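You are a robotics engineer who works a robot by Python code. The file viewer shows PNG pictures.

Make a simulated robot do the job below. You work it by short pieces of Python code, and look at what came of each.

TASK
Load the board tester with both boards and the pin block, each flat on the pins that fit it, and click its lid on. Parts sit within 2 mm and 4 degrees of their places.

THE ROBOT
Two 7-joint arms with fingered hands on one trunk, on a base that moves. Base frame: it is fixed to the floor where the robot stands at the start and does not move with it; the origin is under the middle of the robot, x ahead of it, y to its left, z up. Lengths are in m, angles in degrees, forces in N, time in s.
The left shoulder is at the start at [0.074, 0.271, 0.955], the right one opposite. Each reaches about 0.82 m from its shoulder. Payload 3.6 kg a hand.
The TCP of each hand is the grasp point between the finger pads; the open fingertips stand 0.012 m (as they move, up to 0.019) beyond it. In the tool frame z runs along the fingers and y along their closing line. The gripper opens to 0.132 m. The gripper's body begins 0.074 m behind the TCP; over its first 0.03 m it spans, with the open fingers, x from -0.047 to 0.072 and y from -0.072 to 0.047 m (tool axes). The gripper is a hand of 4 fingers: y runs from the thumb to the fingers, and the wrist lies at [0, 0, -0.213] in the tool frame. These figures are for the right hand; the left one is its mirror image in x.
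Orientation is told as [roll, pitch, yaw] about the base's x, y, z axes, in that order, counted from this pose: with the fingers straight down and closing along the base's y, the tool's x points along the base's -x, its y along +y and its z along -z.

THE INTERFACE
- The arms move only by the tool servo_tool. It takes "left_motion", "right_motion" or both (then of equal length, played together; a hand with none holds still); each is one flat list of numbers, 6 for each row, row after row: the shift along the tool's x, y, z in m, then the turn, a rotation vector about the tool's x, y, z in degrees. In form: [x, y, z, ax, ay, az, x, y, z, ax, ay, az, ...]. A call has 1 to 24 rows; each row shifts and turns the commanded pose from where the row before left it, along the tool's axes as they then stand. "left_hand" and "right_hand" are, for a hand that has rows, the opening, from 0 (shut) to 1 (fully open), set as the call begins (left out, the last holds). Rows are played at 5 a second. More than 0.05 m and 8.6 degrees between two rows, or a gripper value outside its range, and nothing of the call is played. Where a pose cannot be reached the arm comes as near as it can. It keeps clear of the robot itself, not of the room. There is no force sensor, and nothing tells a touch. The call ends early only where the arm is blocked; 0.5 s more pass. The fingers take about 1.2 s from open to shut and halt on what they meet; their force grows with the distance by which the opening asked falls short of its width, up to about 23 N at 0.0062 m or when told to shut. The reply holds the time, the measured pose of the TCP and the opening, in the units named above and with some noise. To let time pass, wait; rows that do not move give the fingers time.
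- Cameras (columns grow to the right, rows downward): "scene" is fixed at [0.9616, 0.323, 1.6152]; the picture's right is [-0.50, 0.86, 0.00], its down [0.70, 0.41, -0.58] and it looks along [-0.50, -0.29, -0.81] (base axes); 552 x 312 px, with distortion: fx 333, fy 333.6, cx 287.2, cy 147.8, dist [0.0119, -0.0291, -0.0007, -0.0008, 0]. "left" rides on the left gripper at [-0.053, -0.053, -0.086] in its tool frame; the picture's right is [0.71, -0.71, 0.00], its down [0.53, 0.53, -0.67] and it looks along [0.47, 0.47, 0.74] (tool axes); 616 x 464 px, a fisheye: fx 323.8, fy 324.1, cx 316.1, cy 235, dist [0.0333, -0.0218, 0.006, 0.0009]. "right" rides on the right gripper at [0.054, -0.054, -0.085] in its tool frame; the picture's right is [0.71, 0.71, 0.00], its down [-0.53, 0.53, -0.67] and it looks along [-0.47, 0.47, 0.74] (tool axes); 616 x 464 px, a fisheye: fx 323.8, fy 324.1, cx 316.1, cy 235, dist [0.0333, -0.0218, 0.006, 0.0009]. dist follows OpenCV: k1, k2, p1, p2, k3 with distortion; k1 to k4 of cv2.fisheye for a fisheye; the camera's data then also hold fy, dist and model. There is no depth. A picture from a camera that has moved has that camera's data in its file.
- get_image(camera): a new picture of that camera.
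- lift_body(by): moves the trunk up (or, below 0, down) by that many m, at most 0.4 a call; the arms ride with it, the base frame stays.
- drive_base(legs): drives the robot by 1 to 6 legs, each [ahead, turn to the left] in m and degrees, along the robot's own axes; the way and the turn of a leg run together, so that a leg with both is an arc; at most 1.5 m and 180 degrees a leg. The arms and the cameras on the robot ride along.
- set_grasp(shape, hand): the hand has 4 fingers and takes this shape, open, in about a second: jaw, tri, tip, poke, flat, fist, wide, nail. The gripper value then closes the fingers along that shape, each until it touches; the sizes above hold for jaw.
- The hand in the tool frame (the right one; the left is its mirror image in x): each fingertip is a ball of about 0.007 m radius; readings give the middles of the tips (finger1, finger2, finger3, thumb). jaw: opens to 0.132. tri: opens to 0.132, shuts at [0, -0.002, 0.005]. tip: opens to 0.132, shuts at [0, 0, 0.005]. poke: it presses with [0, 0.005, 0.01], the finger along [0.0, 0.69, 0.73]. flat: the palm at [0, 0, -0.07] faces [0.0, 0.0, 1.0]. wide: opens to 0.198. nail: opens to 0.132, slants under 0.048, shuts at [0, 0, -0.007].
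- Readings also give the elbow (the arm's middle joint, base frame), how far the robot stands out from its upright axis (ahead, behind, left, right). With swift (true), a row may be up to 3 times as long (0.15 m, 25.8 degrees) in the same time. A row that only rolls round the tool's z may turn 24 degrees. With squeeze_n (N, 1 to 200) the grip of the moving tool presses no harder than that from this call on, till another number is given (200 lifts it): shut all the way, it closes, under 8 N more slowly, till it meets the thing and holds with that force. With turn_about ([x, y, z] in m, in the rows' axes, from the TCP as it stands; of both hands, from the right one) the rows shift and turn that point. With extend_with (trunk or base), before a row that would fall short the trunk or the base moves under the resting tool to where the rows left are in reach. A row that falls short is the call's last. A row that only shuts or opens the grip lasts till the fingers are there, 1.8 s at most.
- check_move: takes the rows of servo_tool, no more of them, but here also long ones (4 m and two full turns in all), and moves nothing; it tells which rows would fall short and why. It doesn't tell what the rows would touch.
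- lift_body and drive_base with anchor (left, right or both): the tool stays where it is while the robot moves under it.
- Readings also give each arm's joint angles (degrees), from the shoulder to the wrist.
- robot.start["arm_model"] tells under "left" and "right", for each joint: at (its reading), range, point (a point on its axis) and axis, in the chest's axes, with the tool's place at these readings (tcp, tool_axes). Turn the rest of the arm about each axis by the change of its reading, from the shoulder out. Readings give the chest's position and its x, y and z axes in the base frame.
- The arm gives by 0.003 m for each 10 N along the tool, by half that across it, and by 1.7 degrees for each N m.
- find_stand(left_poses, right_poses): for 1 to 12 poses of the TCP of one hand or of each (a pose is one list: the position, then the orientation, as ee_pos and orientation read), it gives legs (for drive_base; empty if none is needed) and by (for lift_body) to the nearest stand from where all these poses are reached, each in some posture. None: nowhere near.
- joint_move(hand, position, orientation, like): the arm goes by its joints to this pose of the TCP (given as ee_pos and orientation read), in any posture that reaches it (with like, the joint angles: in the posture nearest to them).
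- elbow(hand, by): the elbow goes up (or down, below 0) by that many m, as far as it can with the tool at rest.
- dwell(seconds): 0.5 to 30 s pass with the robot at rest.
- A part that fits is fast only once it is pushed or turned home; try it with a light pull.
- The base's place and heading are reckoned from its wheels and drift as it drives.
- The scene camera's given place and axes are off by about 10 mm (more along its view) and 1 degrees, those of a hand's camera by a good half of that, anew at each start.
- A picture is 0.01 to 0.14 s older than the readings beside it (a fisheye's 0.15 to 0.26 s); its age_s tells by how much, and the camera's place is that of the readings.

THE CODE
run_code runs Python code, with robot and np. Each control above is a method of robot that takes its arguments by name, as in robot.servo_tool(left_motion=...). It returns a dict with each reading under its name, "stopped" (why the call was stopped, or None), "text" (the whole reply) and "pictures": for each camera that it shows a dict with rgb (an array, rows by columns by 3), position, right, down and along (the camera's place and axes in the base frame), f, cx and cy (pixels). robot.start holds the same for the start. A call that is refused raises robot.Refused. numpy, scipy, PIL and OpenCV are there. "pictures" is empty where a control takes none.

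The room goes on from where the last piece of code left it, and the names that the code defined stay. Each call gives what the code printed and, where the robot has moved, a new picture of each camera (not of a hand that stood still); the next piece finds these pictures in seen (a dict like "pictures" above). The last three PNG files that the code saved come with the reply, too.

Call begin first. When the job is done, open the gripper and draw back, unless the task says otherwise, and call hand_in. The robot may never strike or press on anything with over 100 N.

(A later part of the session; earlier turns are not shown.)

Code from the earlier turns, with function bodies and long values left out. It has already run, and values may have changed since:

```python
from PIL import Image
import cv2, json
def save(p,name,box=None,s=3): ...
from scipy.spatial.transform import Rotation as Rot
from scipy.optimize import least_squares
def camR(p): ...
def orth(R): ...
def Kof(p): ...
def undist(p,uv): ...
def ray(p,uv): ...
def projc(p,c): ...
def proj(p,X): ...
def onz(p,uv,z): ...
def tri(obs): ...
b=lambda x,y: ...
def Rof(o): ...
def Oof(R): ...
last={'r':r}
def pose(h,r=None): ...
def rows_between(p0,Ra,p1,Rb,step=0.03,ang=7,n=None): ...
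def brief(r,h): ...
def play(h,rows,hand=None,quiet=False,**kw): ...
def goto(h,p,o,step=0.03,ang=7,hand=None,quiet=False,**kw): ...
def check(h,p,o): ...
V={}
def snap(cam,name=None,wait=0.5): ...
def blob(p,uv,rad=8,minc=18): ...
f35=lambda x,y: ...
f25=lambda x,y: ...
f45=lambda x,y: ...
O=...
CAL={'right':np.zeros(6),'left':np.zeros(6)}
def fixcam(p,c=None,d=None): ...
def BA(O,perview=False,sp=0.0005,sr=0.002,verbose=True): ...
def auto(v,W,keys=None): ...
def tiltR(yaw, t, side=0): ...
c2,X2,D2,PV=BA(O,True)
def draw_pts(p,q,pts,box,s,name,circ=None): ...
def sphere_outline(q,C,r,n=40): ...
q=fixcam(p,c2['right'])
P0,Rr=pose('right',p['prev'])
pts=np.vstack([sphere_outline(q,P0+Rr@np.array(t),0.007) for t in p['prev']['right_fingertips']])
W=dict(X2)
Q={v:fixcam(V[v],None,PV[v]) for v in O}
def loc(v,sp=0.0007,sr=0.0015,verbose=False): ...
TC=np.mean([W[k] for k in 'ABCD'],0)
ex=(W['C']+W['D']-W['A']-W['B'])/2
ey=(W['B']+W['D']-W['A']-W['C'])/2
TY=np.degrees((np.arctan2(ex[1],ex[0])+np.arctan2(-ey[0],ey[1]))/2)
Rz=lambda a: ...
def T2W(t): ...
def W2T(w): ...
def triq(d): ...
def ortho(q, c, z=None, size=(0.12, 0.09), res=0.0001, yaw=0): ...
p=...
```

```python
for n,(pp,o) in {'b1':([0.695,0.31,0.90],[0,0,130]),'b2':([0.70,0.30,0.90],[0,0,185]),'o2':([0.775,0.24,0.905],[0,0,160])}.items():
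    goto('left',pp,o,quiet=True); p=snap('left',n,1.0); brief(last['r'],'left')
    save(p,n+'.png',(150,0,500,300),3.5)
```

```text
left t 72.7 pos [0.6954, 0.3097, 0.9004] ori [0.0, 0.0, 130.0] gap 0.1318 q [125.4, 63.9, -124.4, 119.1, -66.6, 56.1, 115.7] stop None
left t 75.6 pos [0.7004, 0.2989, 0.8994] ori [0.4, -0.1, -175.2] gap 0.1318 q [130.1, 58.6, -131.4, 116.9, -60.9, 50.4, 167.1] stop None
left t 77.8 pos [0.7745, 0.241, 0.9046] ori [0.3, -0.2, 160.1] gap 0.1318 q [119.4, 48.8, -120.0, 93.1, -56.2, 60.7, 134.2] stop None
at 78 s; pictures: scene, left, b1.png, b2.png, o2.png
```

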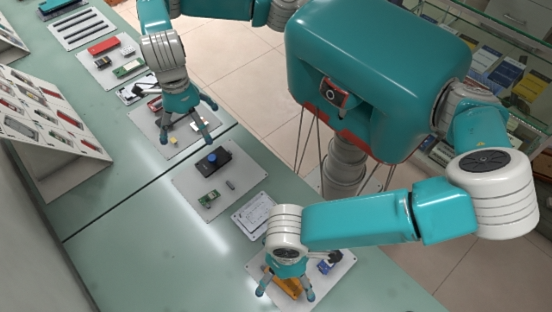

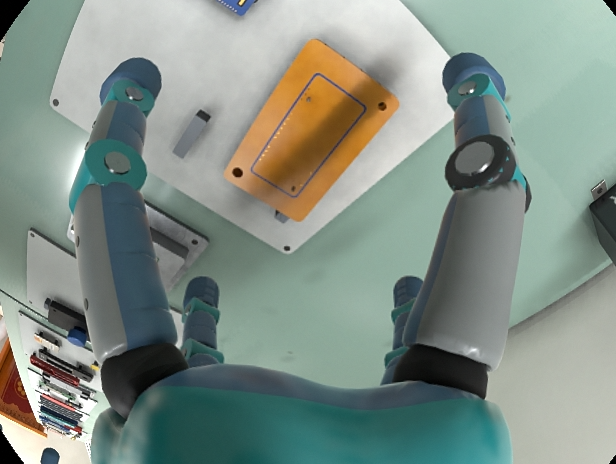

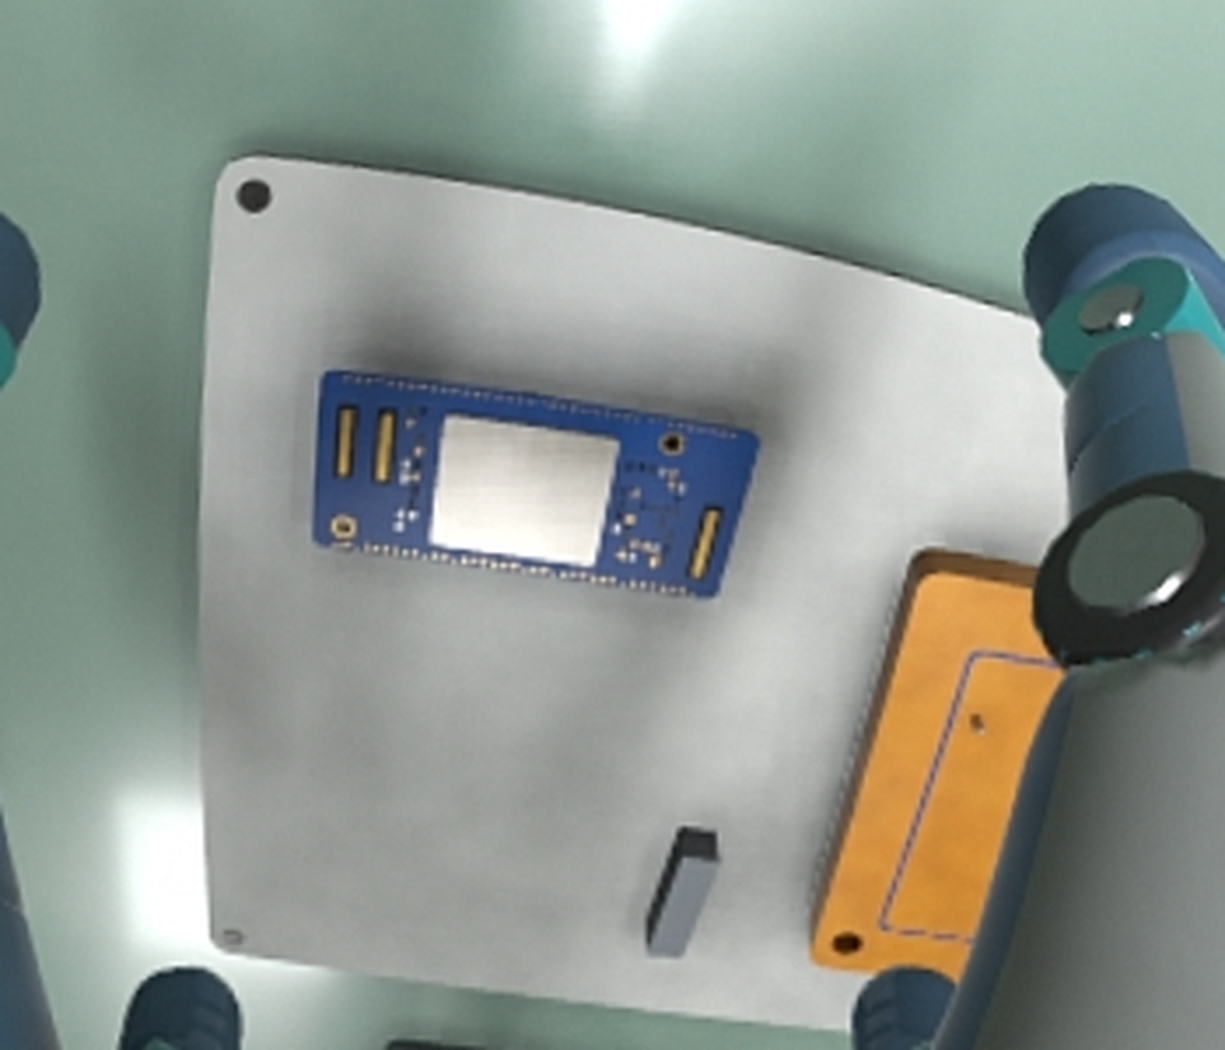

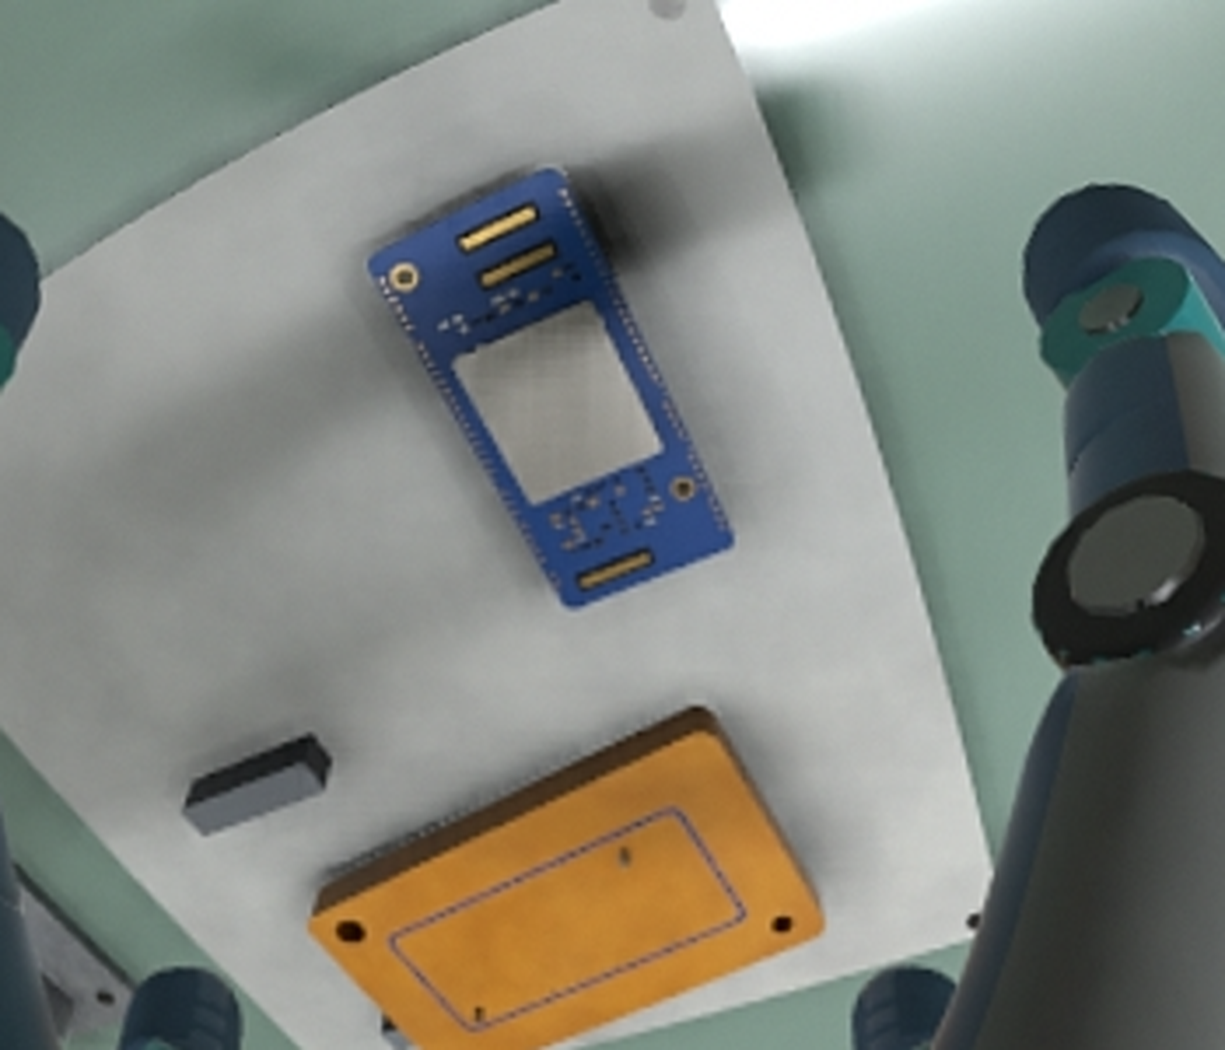

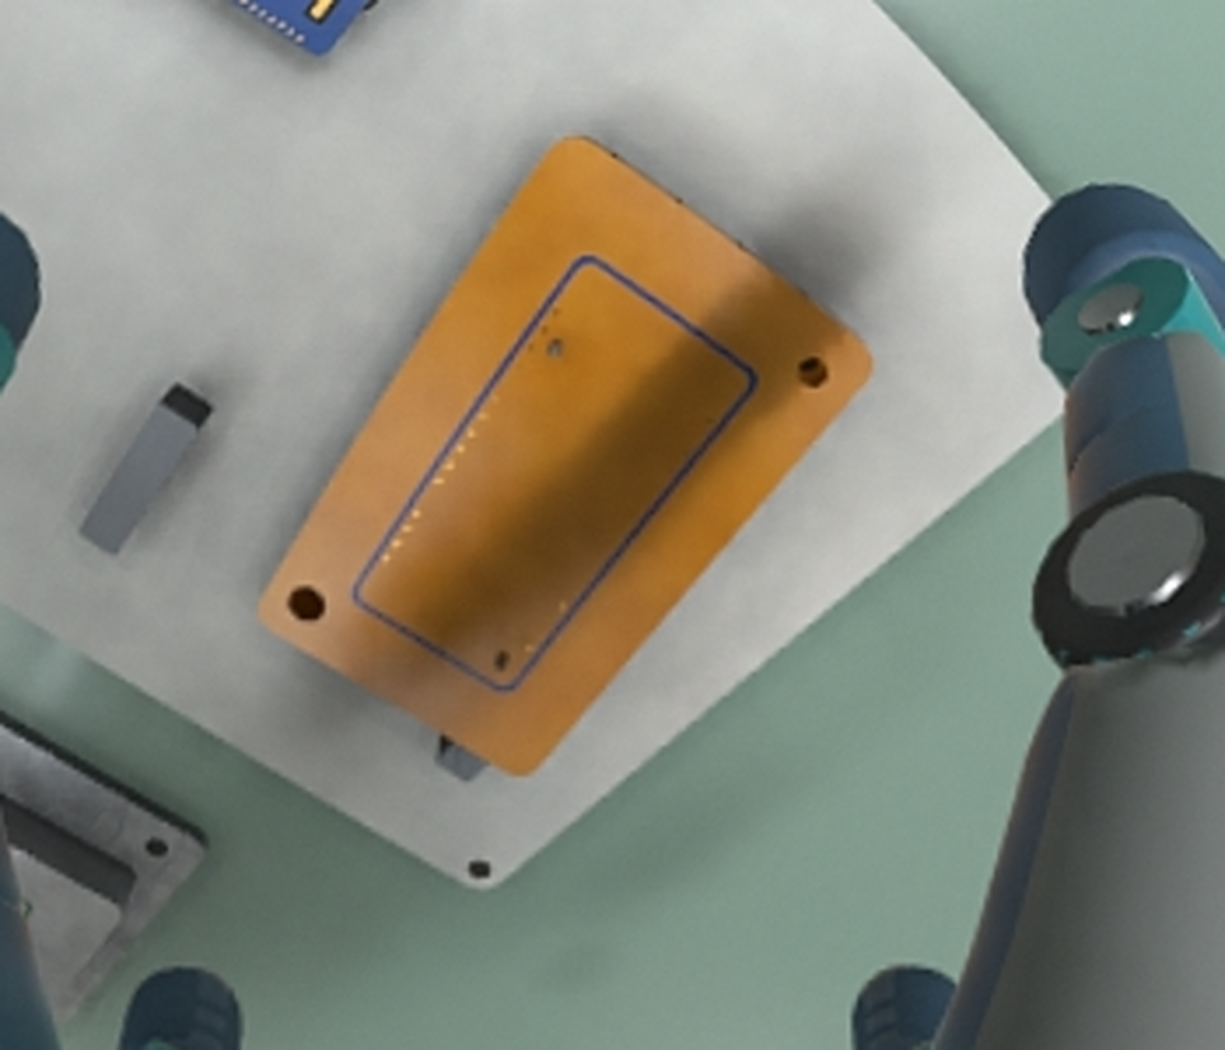

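```python
def tiltL(yaw,t):
    R=Rof([0,0,yaw]); ax=np.array([1,-1,0])/np.sqrt(2)
    return R@Rot.from_rotvec(np.radians(t)*ax).as_matrix()
print(tiltL(120,30)@np.array([0.47,0.47,0.74]))
goto('left',[0.74,0.19,0.94],[0,0,150],quiet=True)
for n,(pp,R) in {'u0':([0.68,0.10,0.91],Rof([0,0,150])),'u1':([0.68,0.11,0.935],tiltL(80,28)),'u2':([0.68,0.10,0.905],Rof([0,0,50])),'u3':([0.68,0.11,0.935],tiltL(0,25)),'u4':([0.68,0.10,0.905],Rof([0,0,-30]))}.items():
    t=check('left',pp,R)
    if not t.startswith('every'): print(n,t); continue
    goto('left',pp,R,quiet=True); p=snap('left',n,1.0); brief(last['r'],'left')
OL={'o0':{'L4':f35(35,568),'ob':f35(824,391),'os':f35(292,592)},'o1':{'ob':f35(706,692),'os':f35(345,285),'B':f35(780,1031)},'b0':{'L2':f35(231,562),'L1':f35(931,902),'L3':(605,65),'ob':(520,106)},
'b1':{'L2':f35(253,195),'ob':f35(846,942)},'b2':{'ob':f35(349,931),'os':f35(782,923),'D':f35(105,997)},'o2':{'ob':f35(306,603),'os':f35(812,371),'L3':f35(479,868),'D':f35(156,847),'L1':(55,102)}}
def r_(c):
    return np.concatenate([(proj(fixcam(V[v],c),W[k])[0]-OL[v][k]) for v in OL for k in OL[v] if k in W])
s=least_squares(r_,np.zeros(6),x_scale=1e-3); print(s.x,np.abs(s.fun).max()); CAL['left']=s.x
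for v in list(OL)+['u0','u1','u2','u3','u4']:
    if v in V: O[v]=auto(v,W); print(v,list(O[v]))
save(V['u1'],'a.png',None,2.5)
```

```text
[-0.0532 -0.1986 -0.9732]
left t 81.0 pos [0.6788, 0.0988, 0.9091] ori [0.1, -0.2, 149.9] gap 0.1318 q [123.4, 29.1, -111.8, 91.0, -53.4, 60.4, 143.2] stop None
left t 84.5 pos [0.6792, 0.1103, 0.9364] ori [-20.8, -19.6, 83.6] gap 0.1318 q [130.7, 20.0, -110.4, 94.6, -71.4, 75.5, 93.2] stop None
left t 87.4 pos [0.6792, 0.0995, 0.9033] ori [-0.1, 0.3, 50.0] gap 0.1318 q [114.1, 31.9, -99.6, 91.5, -65.6, 68.8, 49.6] stop None
left t 90.4 pos [0.6818, 0.1104, 0.9362] ori [-17.9, -17.5, 2.7] gap 0.1318 q [118.0, 44.4, -100.0, 116.2, -94.6, 53.9, 24.9] stop None
left t 92.9 pos [0.6793, 0.0994, 0.9055] ori [-0.4, 0.2, -30.1] gap 0.1318 q [111.4, 32.4, -95.8, 91.5, -68.2, 71.8, -29.5] stop None
[ 0.0047  0.0019 -0.0081 -0.0188  0.0044  0.0016] 2.884878670058697
o0 ['B', 'L2', 'L4']
o1 ['B', 'L1', 'R3', 'R4']
b0 ['D', 'L1', 'L2', 'L3', 'R1', 'R2']
b1 ['B', 'D', 'L1', 'L2', 'L4']
b2 ['D', 'L3', 'R2', 'R4']
o2 ['D', 'L1', 'L3', 'R1', 'R2']
u0 ['A', 'B', 'C', 'D', 'L3', 'R3', 'R4']
u1 ['A', 'B', 'C', 'D', 'L1', 'L2', 'L3', 'R2', 'R4']
u2 ['A', 'B', 'C', 'D', 'L1', 'R2', 'R3']
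u3 ['A', 'B', 'C', 'D', 'L1', 'L3', 'L4', 'R1']
u4 ['A', 'B', 'C', 'D', 'L1', 'L2']
at 93 s; pictures: scene, left, a.png
```

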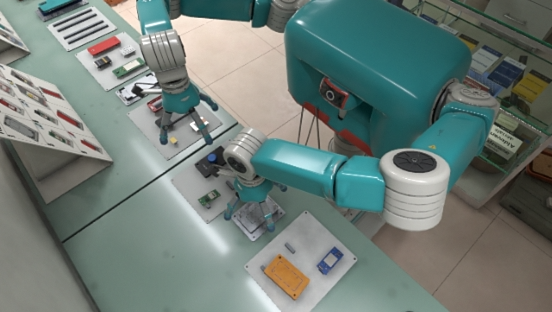

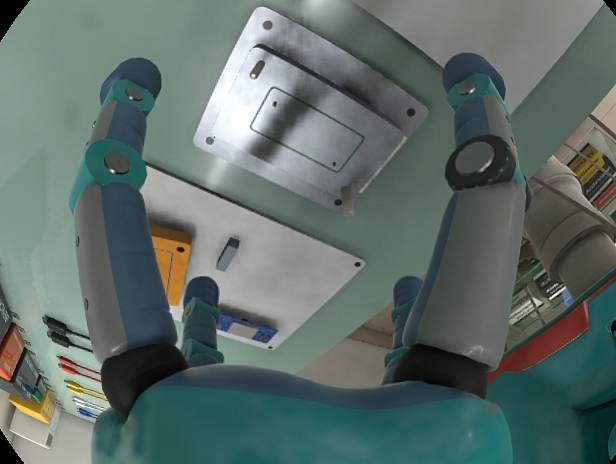

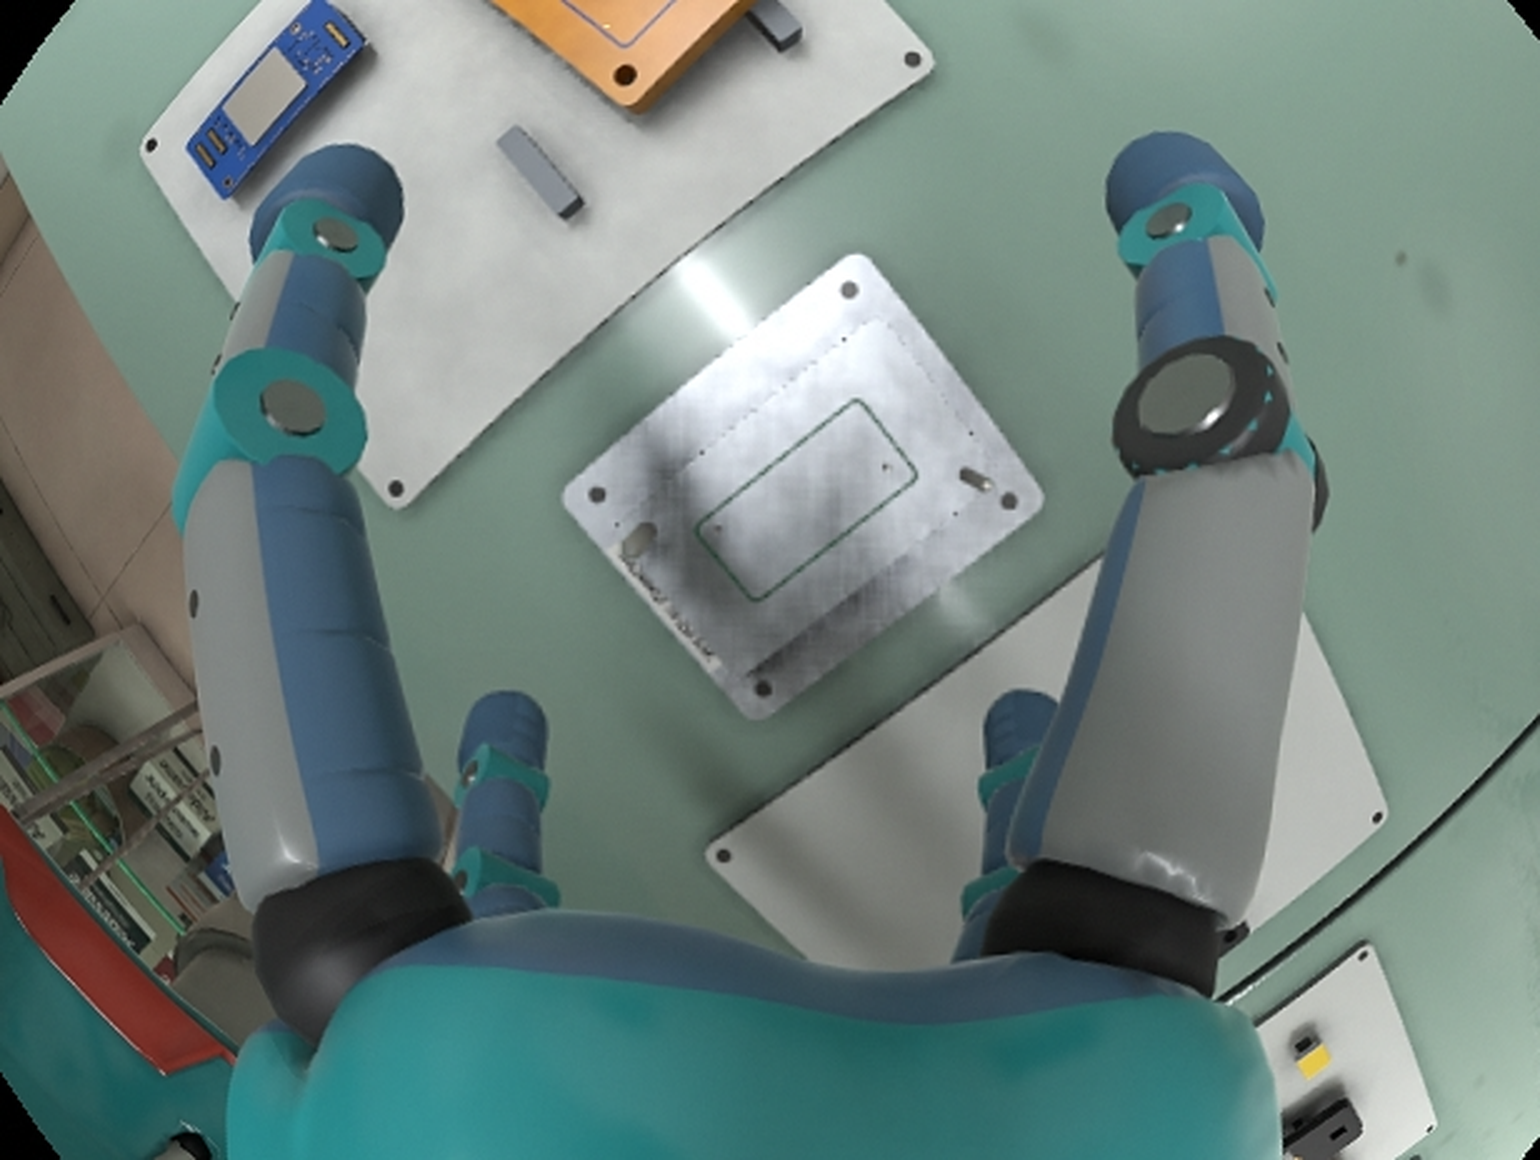

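```python
import time
t0=time.time()
for v in OL:
    for k in ('ob','os'):
        if k in OL[v]:
            q=blob(V[v],OL[v][k],9)
            if q is not None: O[v][k]=q
for it in range(2):
    c2,X2,D2,PV=BA(O,True,sp=0.0006,sr=0.0015)
    for v in D2:
        for k,e in D2[v].items():
            if np.abs(e).max()>(1.0 if it==0 else 0.7): print('out',v,k,e); del O[v][k]
c2,X2,D2,PV=BA(O,True,sp=0.0006,sr=0.0015)
CAL.update(c2); W={k:X2[k] for k in X2 if k not in('ob','os')}
Q={v:fixcam(V[v],None,PV[v]) for v in O}
for v in PV: print(v,PV[v][:3]*1000,np.degrees(PV[v][3:]),list(O[v]))
for k in X2: print(k,X2[k])
print(time.time()-t0)
```

```text
rms px 0.28092059253523016
left mm [ 4.3369  4.5943 -5.8985] deg [-0.6354  0.3672  0.2257] sd [0.2701 0.4836 0.6332]
right mm [-3.2094 10.1616  0.5125] deg [-0.6042 -0.577  -0.3825] sd [0.241  0.4598 0.5963]
out g1 B [-4.07, -2.18]
rms px 0.13207109663538796
left mm [ 4.3395  4.5902 -5.8882] deg [-0.6359  0.3663  0.2271] sd [0.2702 0.4835 0.6329]
right mm [-3.2124 10.1332  0.5073] deg [-0.6121 -0.5748 -0.3821] sd [0.2412 0.4597 0.5961]
out t2 D [-0.16, -0.72]
out t10 D [0.5, -0.99]
rms px 0.1069841765640495
left mm [ 4.3387  4.5678 -5.8801] deg [-0.6378  0.3658  0.2265] sd [0.2698 0.4837 0.6331]
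right mm [-3.2077 10.1386  0.514 ] deg [-0.6134 -0.576  -0.3858] sd [0.2405 0.46   0.5965]
t0 [0.4238 1.049  0.2054] [-0.0271  0.004  -0.0265] ['A', 'B', 'C', 'D', 'L3', 'R4', 'R3', 'L4']
t1 [-0.0722  0.7479 -0.4384] [ 0.0531 -0.0404 -0.0101] ['B', 'C', 'D', 'L3', 'L4', 'L2']
t2 [ 0.7014 -0.7726 -0.374 ] [ 0.0015 -0.0473 -0.0129] ['A', 'C', 'L1', 'R3', 'L4']
t3 [-0.3628 -0.0051  0.0806] [-0.0356  0.0279  0.0189] ['A', 'B', 'C', 'D', 'L1', 'L2']
t4 [ 0.3889  0.4853 -0.1891] [ 0.0803 -0.0181  0.0479] ['A', 'B', 'C', 'D', 'R2', 'L2']
t5 [-0.4321  0.1394 -0.0766] [-0.0193  0.0259 -0.0318] ['A', 'B', 'C', 'R2', 'R3']
t6 [ 0.5583 -0.3153  0.4401] [-0.025  -0.0265  0.0927] ['A', 'B', 'L1', 'R2', 'R1']
g0 [-0.0246  0.4213  0.774 ] [0.0316 0.0163 0.0009] ['B', 'C', 'R4', 'R1']
t7 [-0.1781  0.1785 -0.9298] [-0.0082 -0.0094 -0.0036] ['A', 'B', 'C', 'D', 'L3', 'R2', 'R4', 'R3', 'R1', 'L4', 'L2']
t8 [-0.3904 -0.2088 -0.3468] [-0.0314 -0.0081 -0.0036] ['A', 'B', 'C', 'D', 'L1', 'R2', 'R3', 'R1', 'L4']
t9 [ 0.6403 -0.768   0.8142] [-0.0324 -0.0357 -0.031 ] ['A', 'B', 'C', 'D', 'R2', 'R3']
t10 [ 0.2932 -0.2246  0.3938] [-0.023   0.0632 -0.0894] ['A', 'C', 'L1', 'L3', 'L2']
g1 [-0.5982 -0.2623 -0.3844] [-0.0446  0.0273 -0.0015] ['A', 'C', 'L1', 'L4', 'R1', 'R2', 'R3']
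g2 [-0.133   0.136   0.4065] [ 0.0388 -0.0687  0.0962] ['C', 'L3', 'R2', 'R3']
l0 [ 0.0786 -0.6283 -0.2028] [-0.0186  0.0018  0.0515] ['A', 'C', 'L3', 'R1', 'R2', 'R3']
l1 [-0.1127 -0.2153  0.0502] [-0.0241  0.0052 -0.0607] ['A', 'L3', 'R1', 'R2']
o0 [-0.2348 -0.1169 -0.0242] [ 0.0091  0.0381 -0.0139] ['B', 'L2', 'L4', 'ob', 'os']
o1 [ 0.7746 -0.174  -0.1244] [-0.0487 -0.0415 -0.0267] ['B', 'L1', 'R3', 'R4', 'ob', 'os']
b0 [ 1.1967 -0.2003  0.525 ] [-0.0063 -0.0392  0.0728] ['D', 'L1', 'L2', 'L3', 'R1', 'R2', 'ob']
b1 [-0.1286 -0.1104 -0.2899] [-0.0239  0.0507  0.0281] ['B', 'D', 'L1', 'L2', 'L4', 'ob']
b2 [-0.5791  1.0986  0.7298] [ 0.0607  0.0818 -0.0568] ['D', 'L3', 'R2', 'R4', 'ob', 'os']
o2 [-0.7032 -1.0259  0.2641] [ 0.007  -0.0177 -0.0608] ['D', 'L1', 'L3', 'R1', 'R2', 'ob', 'os']
u0 [ 0.2146 -0.3211 -1.0278] [-0.0733 -0.0294 -0.0861] ['A', 'B', 'C', 'D', 'L3', 'R3', 'R4']
u1 [-0.0534  0.0779 -0.3451] [ 0.0546 -0.009   0.0549] ['A', 'B', 'C', 'D', 'L1', 'L2', 'L3', 'R2', 'R4']
u2 [-0.2567  0.4185 -0.0504] [0.0275 0.0237 0.0254] ['A', 'B', 'C', 'D', 'L1', 'R2', 'R3']
u3 [-0.2628  0.3279 -0.2508] [0.0273 0.0034 0.024 ] ['A', 'B', 'C', 'D', 'L1', 'L3', 'L4', 'R1']
u4 [-0.3028  0.4509  0.323 ] [0.0213 0.0487 0.0714] ['A', 'B', 'C', 'D', 'L1', 'L2']
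A [0.6242 0.074  0.8258]
B [0.6458 0.147  0.826 ]
C [0.7126 0.0481 0.8261]
D [0.734 0.121 0.826]
L1 [0.6117 0.202  0.8258]
L2 [0.6578 0.3584 0.826 ]
L3 [0.8019 0.1459 0.8261]
L4 [0.8481 0.3025 0.826 ]
R1 [ 0.5212 -0.1054  0.8258]
R2 [0.5673 0.0512 0.8259]
R3 [ 0.7575 -0.0048  0.8261]
R4 [ 0.7116 -0.1611  0.8264]
ob [0.7483 0.2049 0.8406]
os [0.8025 0.2749 0.8418]
34.8337516784668
at 93 s; pictures: none, as the robot has not moved
```

```python
TC=np.mean([W[k] for k in 'ABCD'],0); ex=(W['C']+W['D']-W['A']-W['B'])/2; ey=(W['B']+W['D']-W['A']-W['C'])/2
TY=np.degrees((np.arctan2(ex[1],ex[0])+np.arctan2(-ey[0],ey[1]))/2); print(TC,TY,np.linalg.norm(ex),np.linalg.norm(ey))
F={}
for n,d in {
'thin tip':{'t3':f35(342,368),'t5':f35(892,369),'t6':f35(932,553),'t2':f35(294,582)},
'thick tip':{'t1':f45(1146,589),'t6':f35(174,379),'t2':f35(948,778),'t3':f35(718,878)},
'near small':{'t1':f45(908,523),'t2':f35(811,640),'t6':f35(376,373),'t5':f35(402,573)},
'far small':{'t3':f35(432,469),'t2':f35(467,585),'t1':f45(497,697),'t4':f35(527,369)},
'outline NR':{'t1':f45(800,329),'t2':f35(840,481),'t3':f35(779,587),'t4':f35(661,669),'t5':f35(521,650),'t6':f35(397,515)},
'gN':{'g0':f35(481,457),'g1':f35(648,557),'g2':f35(754,443)},
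'gF':{'g0':f35(779,361),'g1':f35(503,309),'g2':f35(421,494),'l0':f35(314,751)},
'g NR':{'g0':f35(561,556),'g1':f35(771,488),'g2':f35(733,299)},
'g NL':{'g0':f35(450,459),'g1':f35(651,581),'g2':f35(789,451)},
'g FR':{'g0':f35(831,376),'g1':f35(513,253),'g2':f35(373,468)},
'g FL':{'g0':f35(718,246),'g1':f35(386,386),'g2':f35(451,608)},
'g shield':{'g0':f35(590,519),'g1':f35(714,475),'g2':f35(680,358)},
'bN':{'b0':f35(530,627),'b1':f35(343,526),'b2':f35(404,277)},
'bF':{'b0':f35(556,317),'b1':f35(672,442),'b2':f35(683,488)},
'b NL':{'b0':f35(381,583),'b1':f35(324,373),'b2':f35(560,169)},
'b NR':{'b0':f35(538,653),'b1':f35(314,543),'b2':f35(368,261)},
'b FL':{'b0':f35(577,234),'b1':f35(758,433),'b2':f35(733,544)},
'b FR':{'b0':f35(755,328),'b1':f35(714,597),'b2':f35(568,606)},
'b shield':{'b0':f35(657,437),'b1':f35(595,566),'b2':f35(533,503)},
'ob':{'o0':f35(824,391),'o1':f35(706,692),'o2':f35(306,603),'b2':f35(349,931)},
'os':{'o0':f35(292,592),'o1':f35(345,285),'o2':f35(812,371),'b2':f35(782,923)},
'o c1':{'o0':f35(612,273),'o1':f35(786,520),'o2':f35(506,689)},
'o c2':{'o0':f35(767,396),'o1':f35(694,656),'o2':f35(357,595),'b2':f35(391,942)},
'o c3':{'o0':f35(492,668),'o1':f35(314,498),'o2':f35(586,258),'b2':f35(677,810)},
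'o c4':{'o0':f35(345,584),'o1':f35(375,340),'o2':f35(755,379),'b2':f35(744,915)},
'o pin1':{'o0':f35(611,326),'o1':f35(745,541),'o2':f35(501,668)},
'o pin2':{'o0':f35(520,622),'o1':f35(396,524),'b0':f35(1057,109),'b1':f35(979,730)},
'lid big':{'g0':f35(847,908),'l0':f35(519,148)},
'lid small':{'g0':f35(429,990),'l0':f35(1066,389)},
'lid c':{'g0':f35(730,752),'l0':f35(525,452)},
'lid c2':{'g0':f35(390,990),'l0':f35(1107,423)},
'lid cb':{'g0':f35(730,723),'g1':f35(1019,315)},
'knob':{'g0':f35(638,1015),'l0':f35(826,297)},
}.items():
    X,e=triq(d); F[n]=X; print(n,X,W2T(X),e)
save(V['l1'],'a.png',(150,0,500,300),3.5)
```

```text
[0.6792 0.0975 0.826 ] -16.423735282444962 0.0920424462781429 0.07604773183483597
thin tip [0.7108 0.0665 0.8615] [ 0.0391 -0.0208  0.8615] [0.0002, 0.0003, 0.0004, 0.0002]
thick tip [0.6477 0.1288 0.8612] [-0.039   0.0211  0.8612] [0.0002, 0.0003, 0.0003, 0.0003]
near small [0.6598 0.1126 0.8421] [-0.0228  0.009   0.8421] [0.0001, 0.0002, 0.0002, 0.0003]
far small [0.6996 0.0852 0.8425] [ 0.0231 -0.0061  0.8425] [0.0001, 0.0001, 0.0, 0.0]
outline NR [0.6487 0.0931 0.8374] [-0.028  -0.0128  0.8374] [0.0003, 0.0004, 0.0001, 0.0002, 0.0002, 0.0001]
gN [ 0.6856 -0.023   0.8275] [ 0.0403 -0.1138  0.8275] [0.0001, 0.0001, 0.0001]
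gF [ 0.7243 -0.0503  0.8377] [ 0.0852 -0.129   0.8377] [0.0, 0.0001, 0.0001, 0.0001]
g NR [ 0.6755 -0.0424  0.8264] [ 0.0361 -0.1353  0.8264] [0.0003, 0.0001, 0.0002]
g NL [ 0.6825 -0.0189  0.8267] [ 0.0361 -0.1107  0.8267] [0.0001, 0.0002, 0.0003]
g FR [ 0.7266 -0.0576  0.8378] [ 0.0894 -0.1354  0.8378] [0.0001, 0.0002, 0.0001]
g FL [ 0.7335 -0.034   0.8385] [ 0.0893 -0.1108  0.8385] [0.0003, 0.0005, 0.0003]
g shield [ 0.6859 -0.0416  0.8316] [ 0.0458 -0.1316  0.8316] [0.0006, 0.0002, 0.0004]
bN [0.6637 0.3063 0.8361] [-0.0738  0.1959  0.8361] [0.0001, 0.0003, 0.0002]
bF [0.7157 0.3153 0.8358] [-0.0265  0.2193  0.8358] [0.0, 0.0003, 0.0003]
b NL [0.6662 0.3322 0.8365] [-0.0788  0.2214  0.8365] [0.0005, 0.0005, 0.0005]
b NR [0.6585 0.3038 0.8355] [-0.0781  0.1921  0.8355] [0.0003, 0.0005, 0.0003]
b FL [0.7285 0.3157 0.8358] [-0.0144  0.2233  0.8358] [0.0002, 0.0005, 0.0005]
b FR [0.7215 0.2871 0.8345] [-0.013   0.1938  0.8345] [0.0003, 0.0003, 0.0001]
b shield [0.7024 0.2964 0.838 ] [-0.034   0.1974  0.838 ] [0.0001, 0.0002, 0.0001]
ob [0.7482 0.2049 0.8402] [0.0359 0.1225 0.8402] [0.0001, 0.0001, 0.0, 0.0002]
os [0.8026 0.275  0.8415] [0.0682 0.2051 0.8415] [0.0003, 0.0002, 0.0001, 0.0002]
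o c1 [0.7845 0.2051 0.8442] [0.0706 0.1329 0.8442] [0.0001, 0.0001, 0.0]
o c2 [0.7554 0.2099 0.8412] [0.0414 0.1294 0.8412] [0.0001, 0.0003, 0.0004, 0.0001]
o c3 [0.7666 0.2749 0.8378] [0.0337 0.1949 0.8378] [0.0001, 0.0002, 0.0001, 0.0002]
o c4 [0.7956 0.2698 0.8412] [0.063  0.1982 0.8412] [0.0002, 0.0005, 0.0003, 0.0002]
o pin1 [0.7812 0.2109 0.8477] [0.0658 0.1376 0.8477] [0.0002, 0.0003, 0.0002]
o pin2 [0.7677 0.2615 0.8425] [0.0385 0.1823 0.8425] [0.0003, 0.0003, 0.0002, 0.0003]
lid big [ 0.6405 -0.1289  0.835 ] [ 0.027  -0.2281  0.835 ] [0.0002, 0.0002]
lid small [ 0.5787 -0.0652  0.8394] [-0.0503 -0.1844  0.8394] [0.0, 0.0]
lid c [ 0.6613 -0.0855  0.8348] [ 0.0346 -0.1806  0.8348] [0.0003, 0.0003]
lid c2 [ 0.5738 -0.0577  0.8395] [-0.0571 -0.1787  0.8395] [0.0006, 0.0006]
lid cb [ 0.6616 -0.0855  0.8272] [ 0.0349 -0.1805  0.8272] [0.0002, 0.0002]
knob [ 0.6104 -0.0972  0.8542] [-0.0109 -0.2062  0.8542] [0.0001, 0.0001]
at 93 s; pictures: a.png
```

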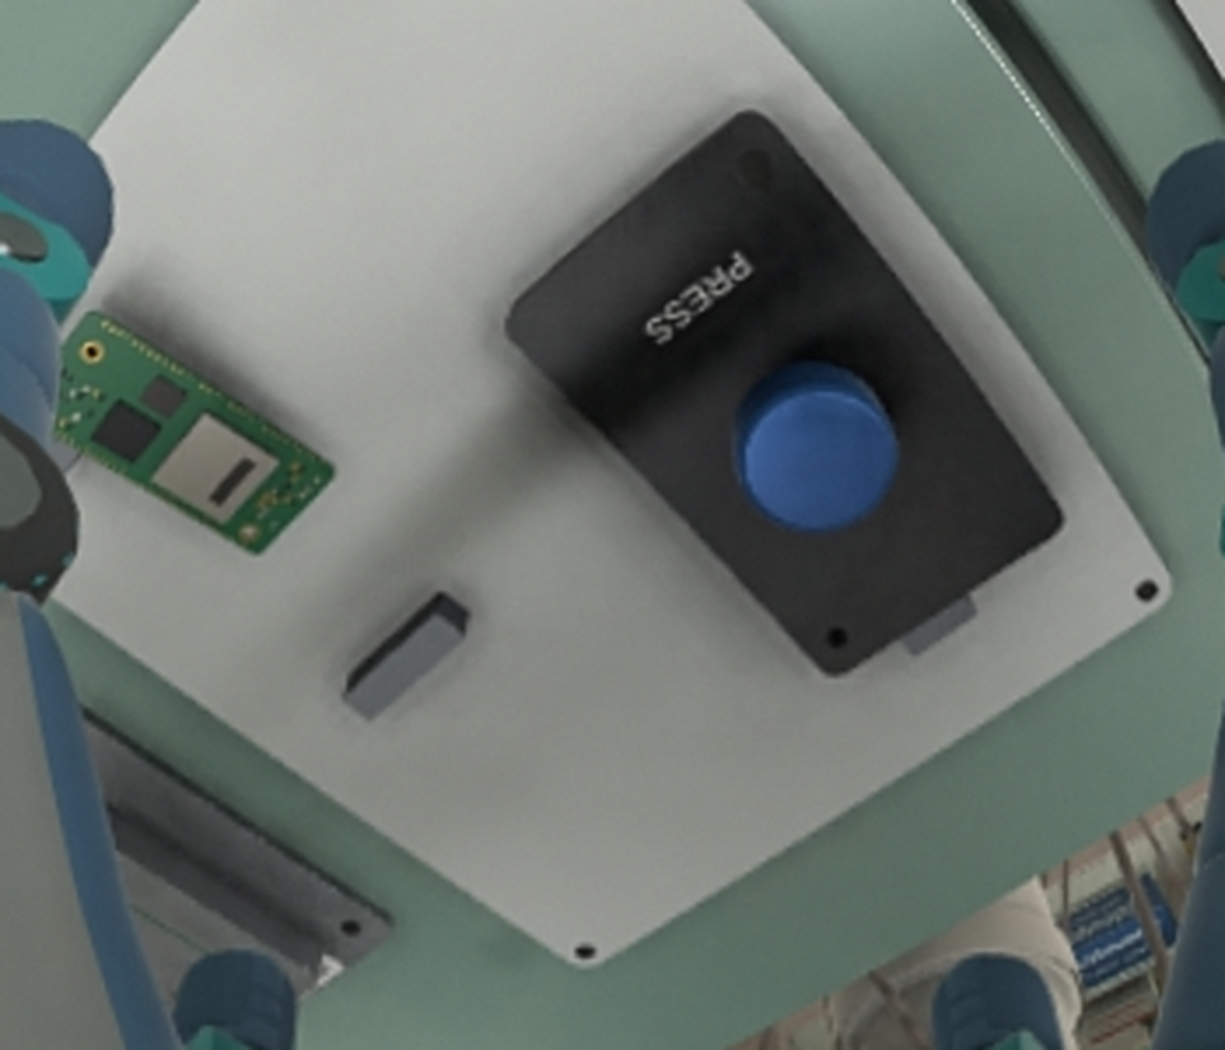

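```python
goto('left',[0.72,0.30,1.0],[0,0,0])
goto('right',[0.62,-0.03,0.98],[0,0,-15])
ims=[]
for sh in ('tri','tip','nail'):
    r=robot.set_grasp(shape=sh,hand='right'); last['r']=r; print(sh,r['right_finger_gap'],r['right_fingertips'])
    for g in (0.036,0.025):
        r=play('right',[[0]*6],hand=g/0.132,quiet=True); p=snap('right',None,0.7); r=last['r']; print(sh,g,r['right_finger_gap'],r['right_fingertips'])
    save(p,sh+'.png',(100,20,540,400),3)
```

```text
left t 94.9 pos [0.7181, 0.3008, 1.001] ori [-0.2, -0.2, -0.2] gap 0.1318 q [118.8, 69.4, -99.4, 109.6, -63.0, 80.2, -17.4] stop None
right t 97.8 pos [0.6196, -0.0302, 0.9819] ori [-0.6, -0.1, -15.2] gap 0.1318 q [102.7, 47.9, -74.2, 104.4, -73.3, 91.4, 168.6] stop None
tri 0.1318 [[0.0707, 0.0007, 0.0055], [0.0002, 0.0724, 0.005], [-0.0717, -0.0004, 0.0043], [0.0001, -0.0727, 0.0046]]
tri 0.036 0.0359 [[0.0248, -0.0004, 0.0052], [-0.0007, 0.0242, 0.0054], [-0.025, 0.0008, 0.0051], [0.0, -0.0255, 0.0051]]
tri 0.025 0.026 [[0.0189, 0.0007, 0.005], [0.0001, 0.019, 0.0051], [-0.0189, -0.0004, 0.0054], [-0.0001, -0.0192, 0.0053]]
tip 0.1302 [[0.0929, 0.0003, -0.0077], [-0.0002, 0.071, 0.0061], [-0.0929, -0.0003, -0.0073], [-0.0009, -0.0722, 0.005]]
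tip 0.036 0.0348 [[0.0962, -0.0003, -0.009], [0.0, 0.0239, 0.0048], [-0.096, -0.0002, -0.0086], [-0.0004, -0.025, 0.0056]]
tip 0.025 0.0249 [[0.0944, 0.0, -0.0073], [0.0002, 0.0188, 0.0044], [-0.094, -0.0004, -0.0075], [0.0005, -0.0186, 0.0051]]
nail 0.1247 [[0.0944, 0.0, -0.0073], [0.0004, 0.0709, 0.0058], [-0.094, -0.0004, -0.0075], [0.0004, -0.0721, 0.0057]]
nail 0.036 0.0365 [[0.0926, -0.0004, -0.0072], [-0.0005, 0.0244, -0.0075], [-0.0933, 0.0001, -0.0076], [-0.0004, -0.0248, -0.0072]]
nail 0.025 0.0245 [[0.0911, 0.0003, -0.0047], [0.0003, 0.0193, -0.0071], [-0.0907, 0.0001, -0.0055], [0.0001, -0.0184, -0.0074]]
at 115 s; pictures: scene, right, left, tri.png, tip.png, nail.png
```

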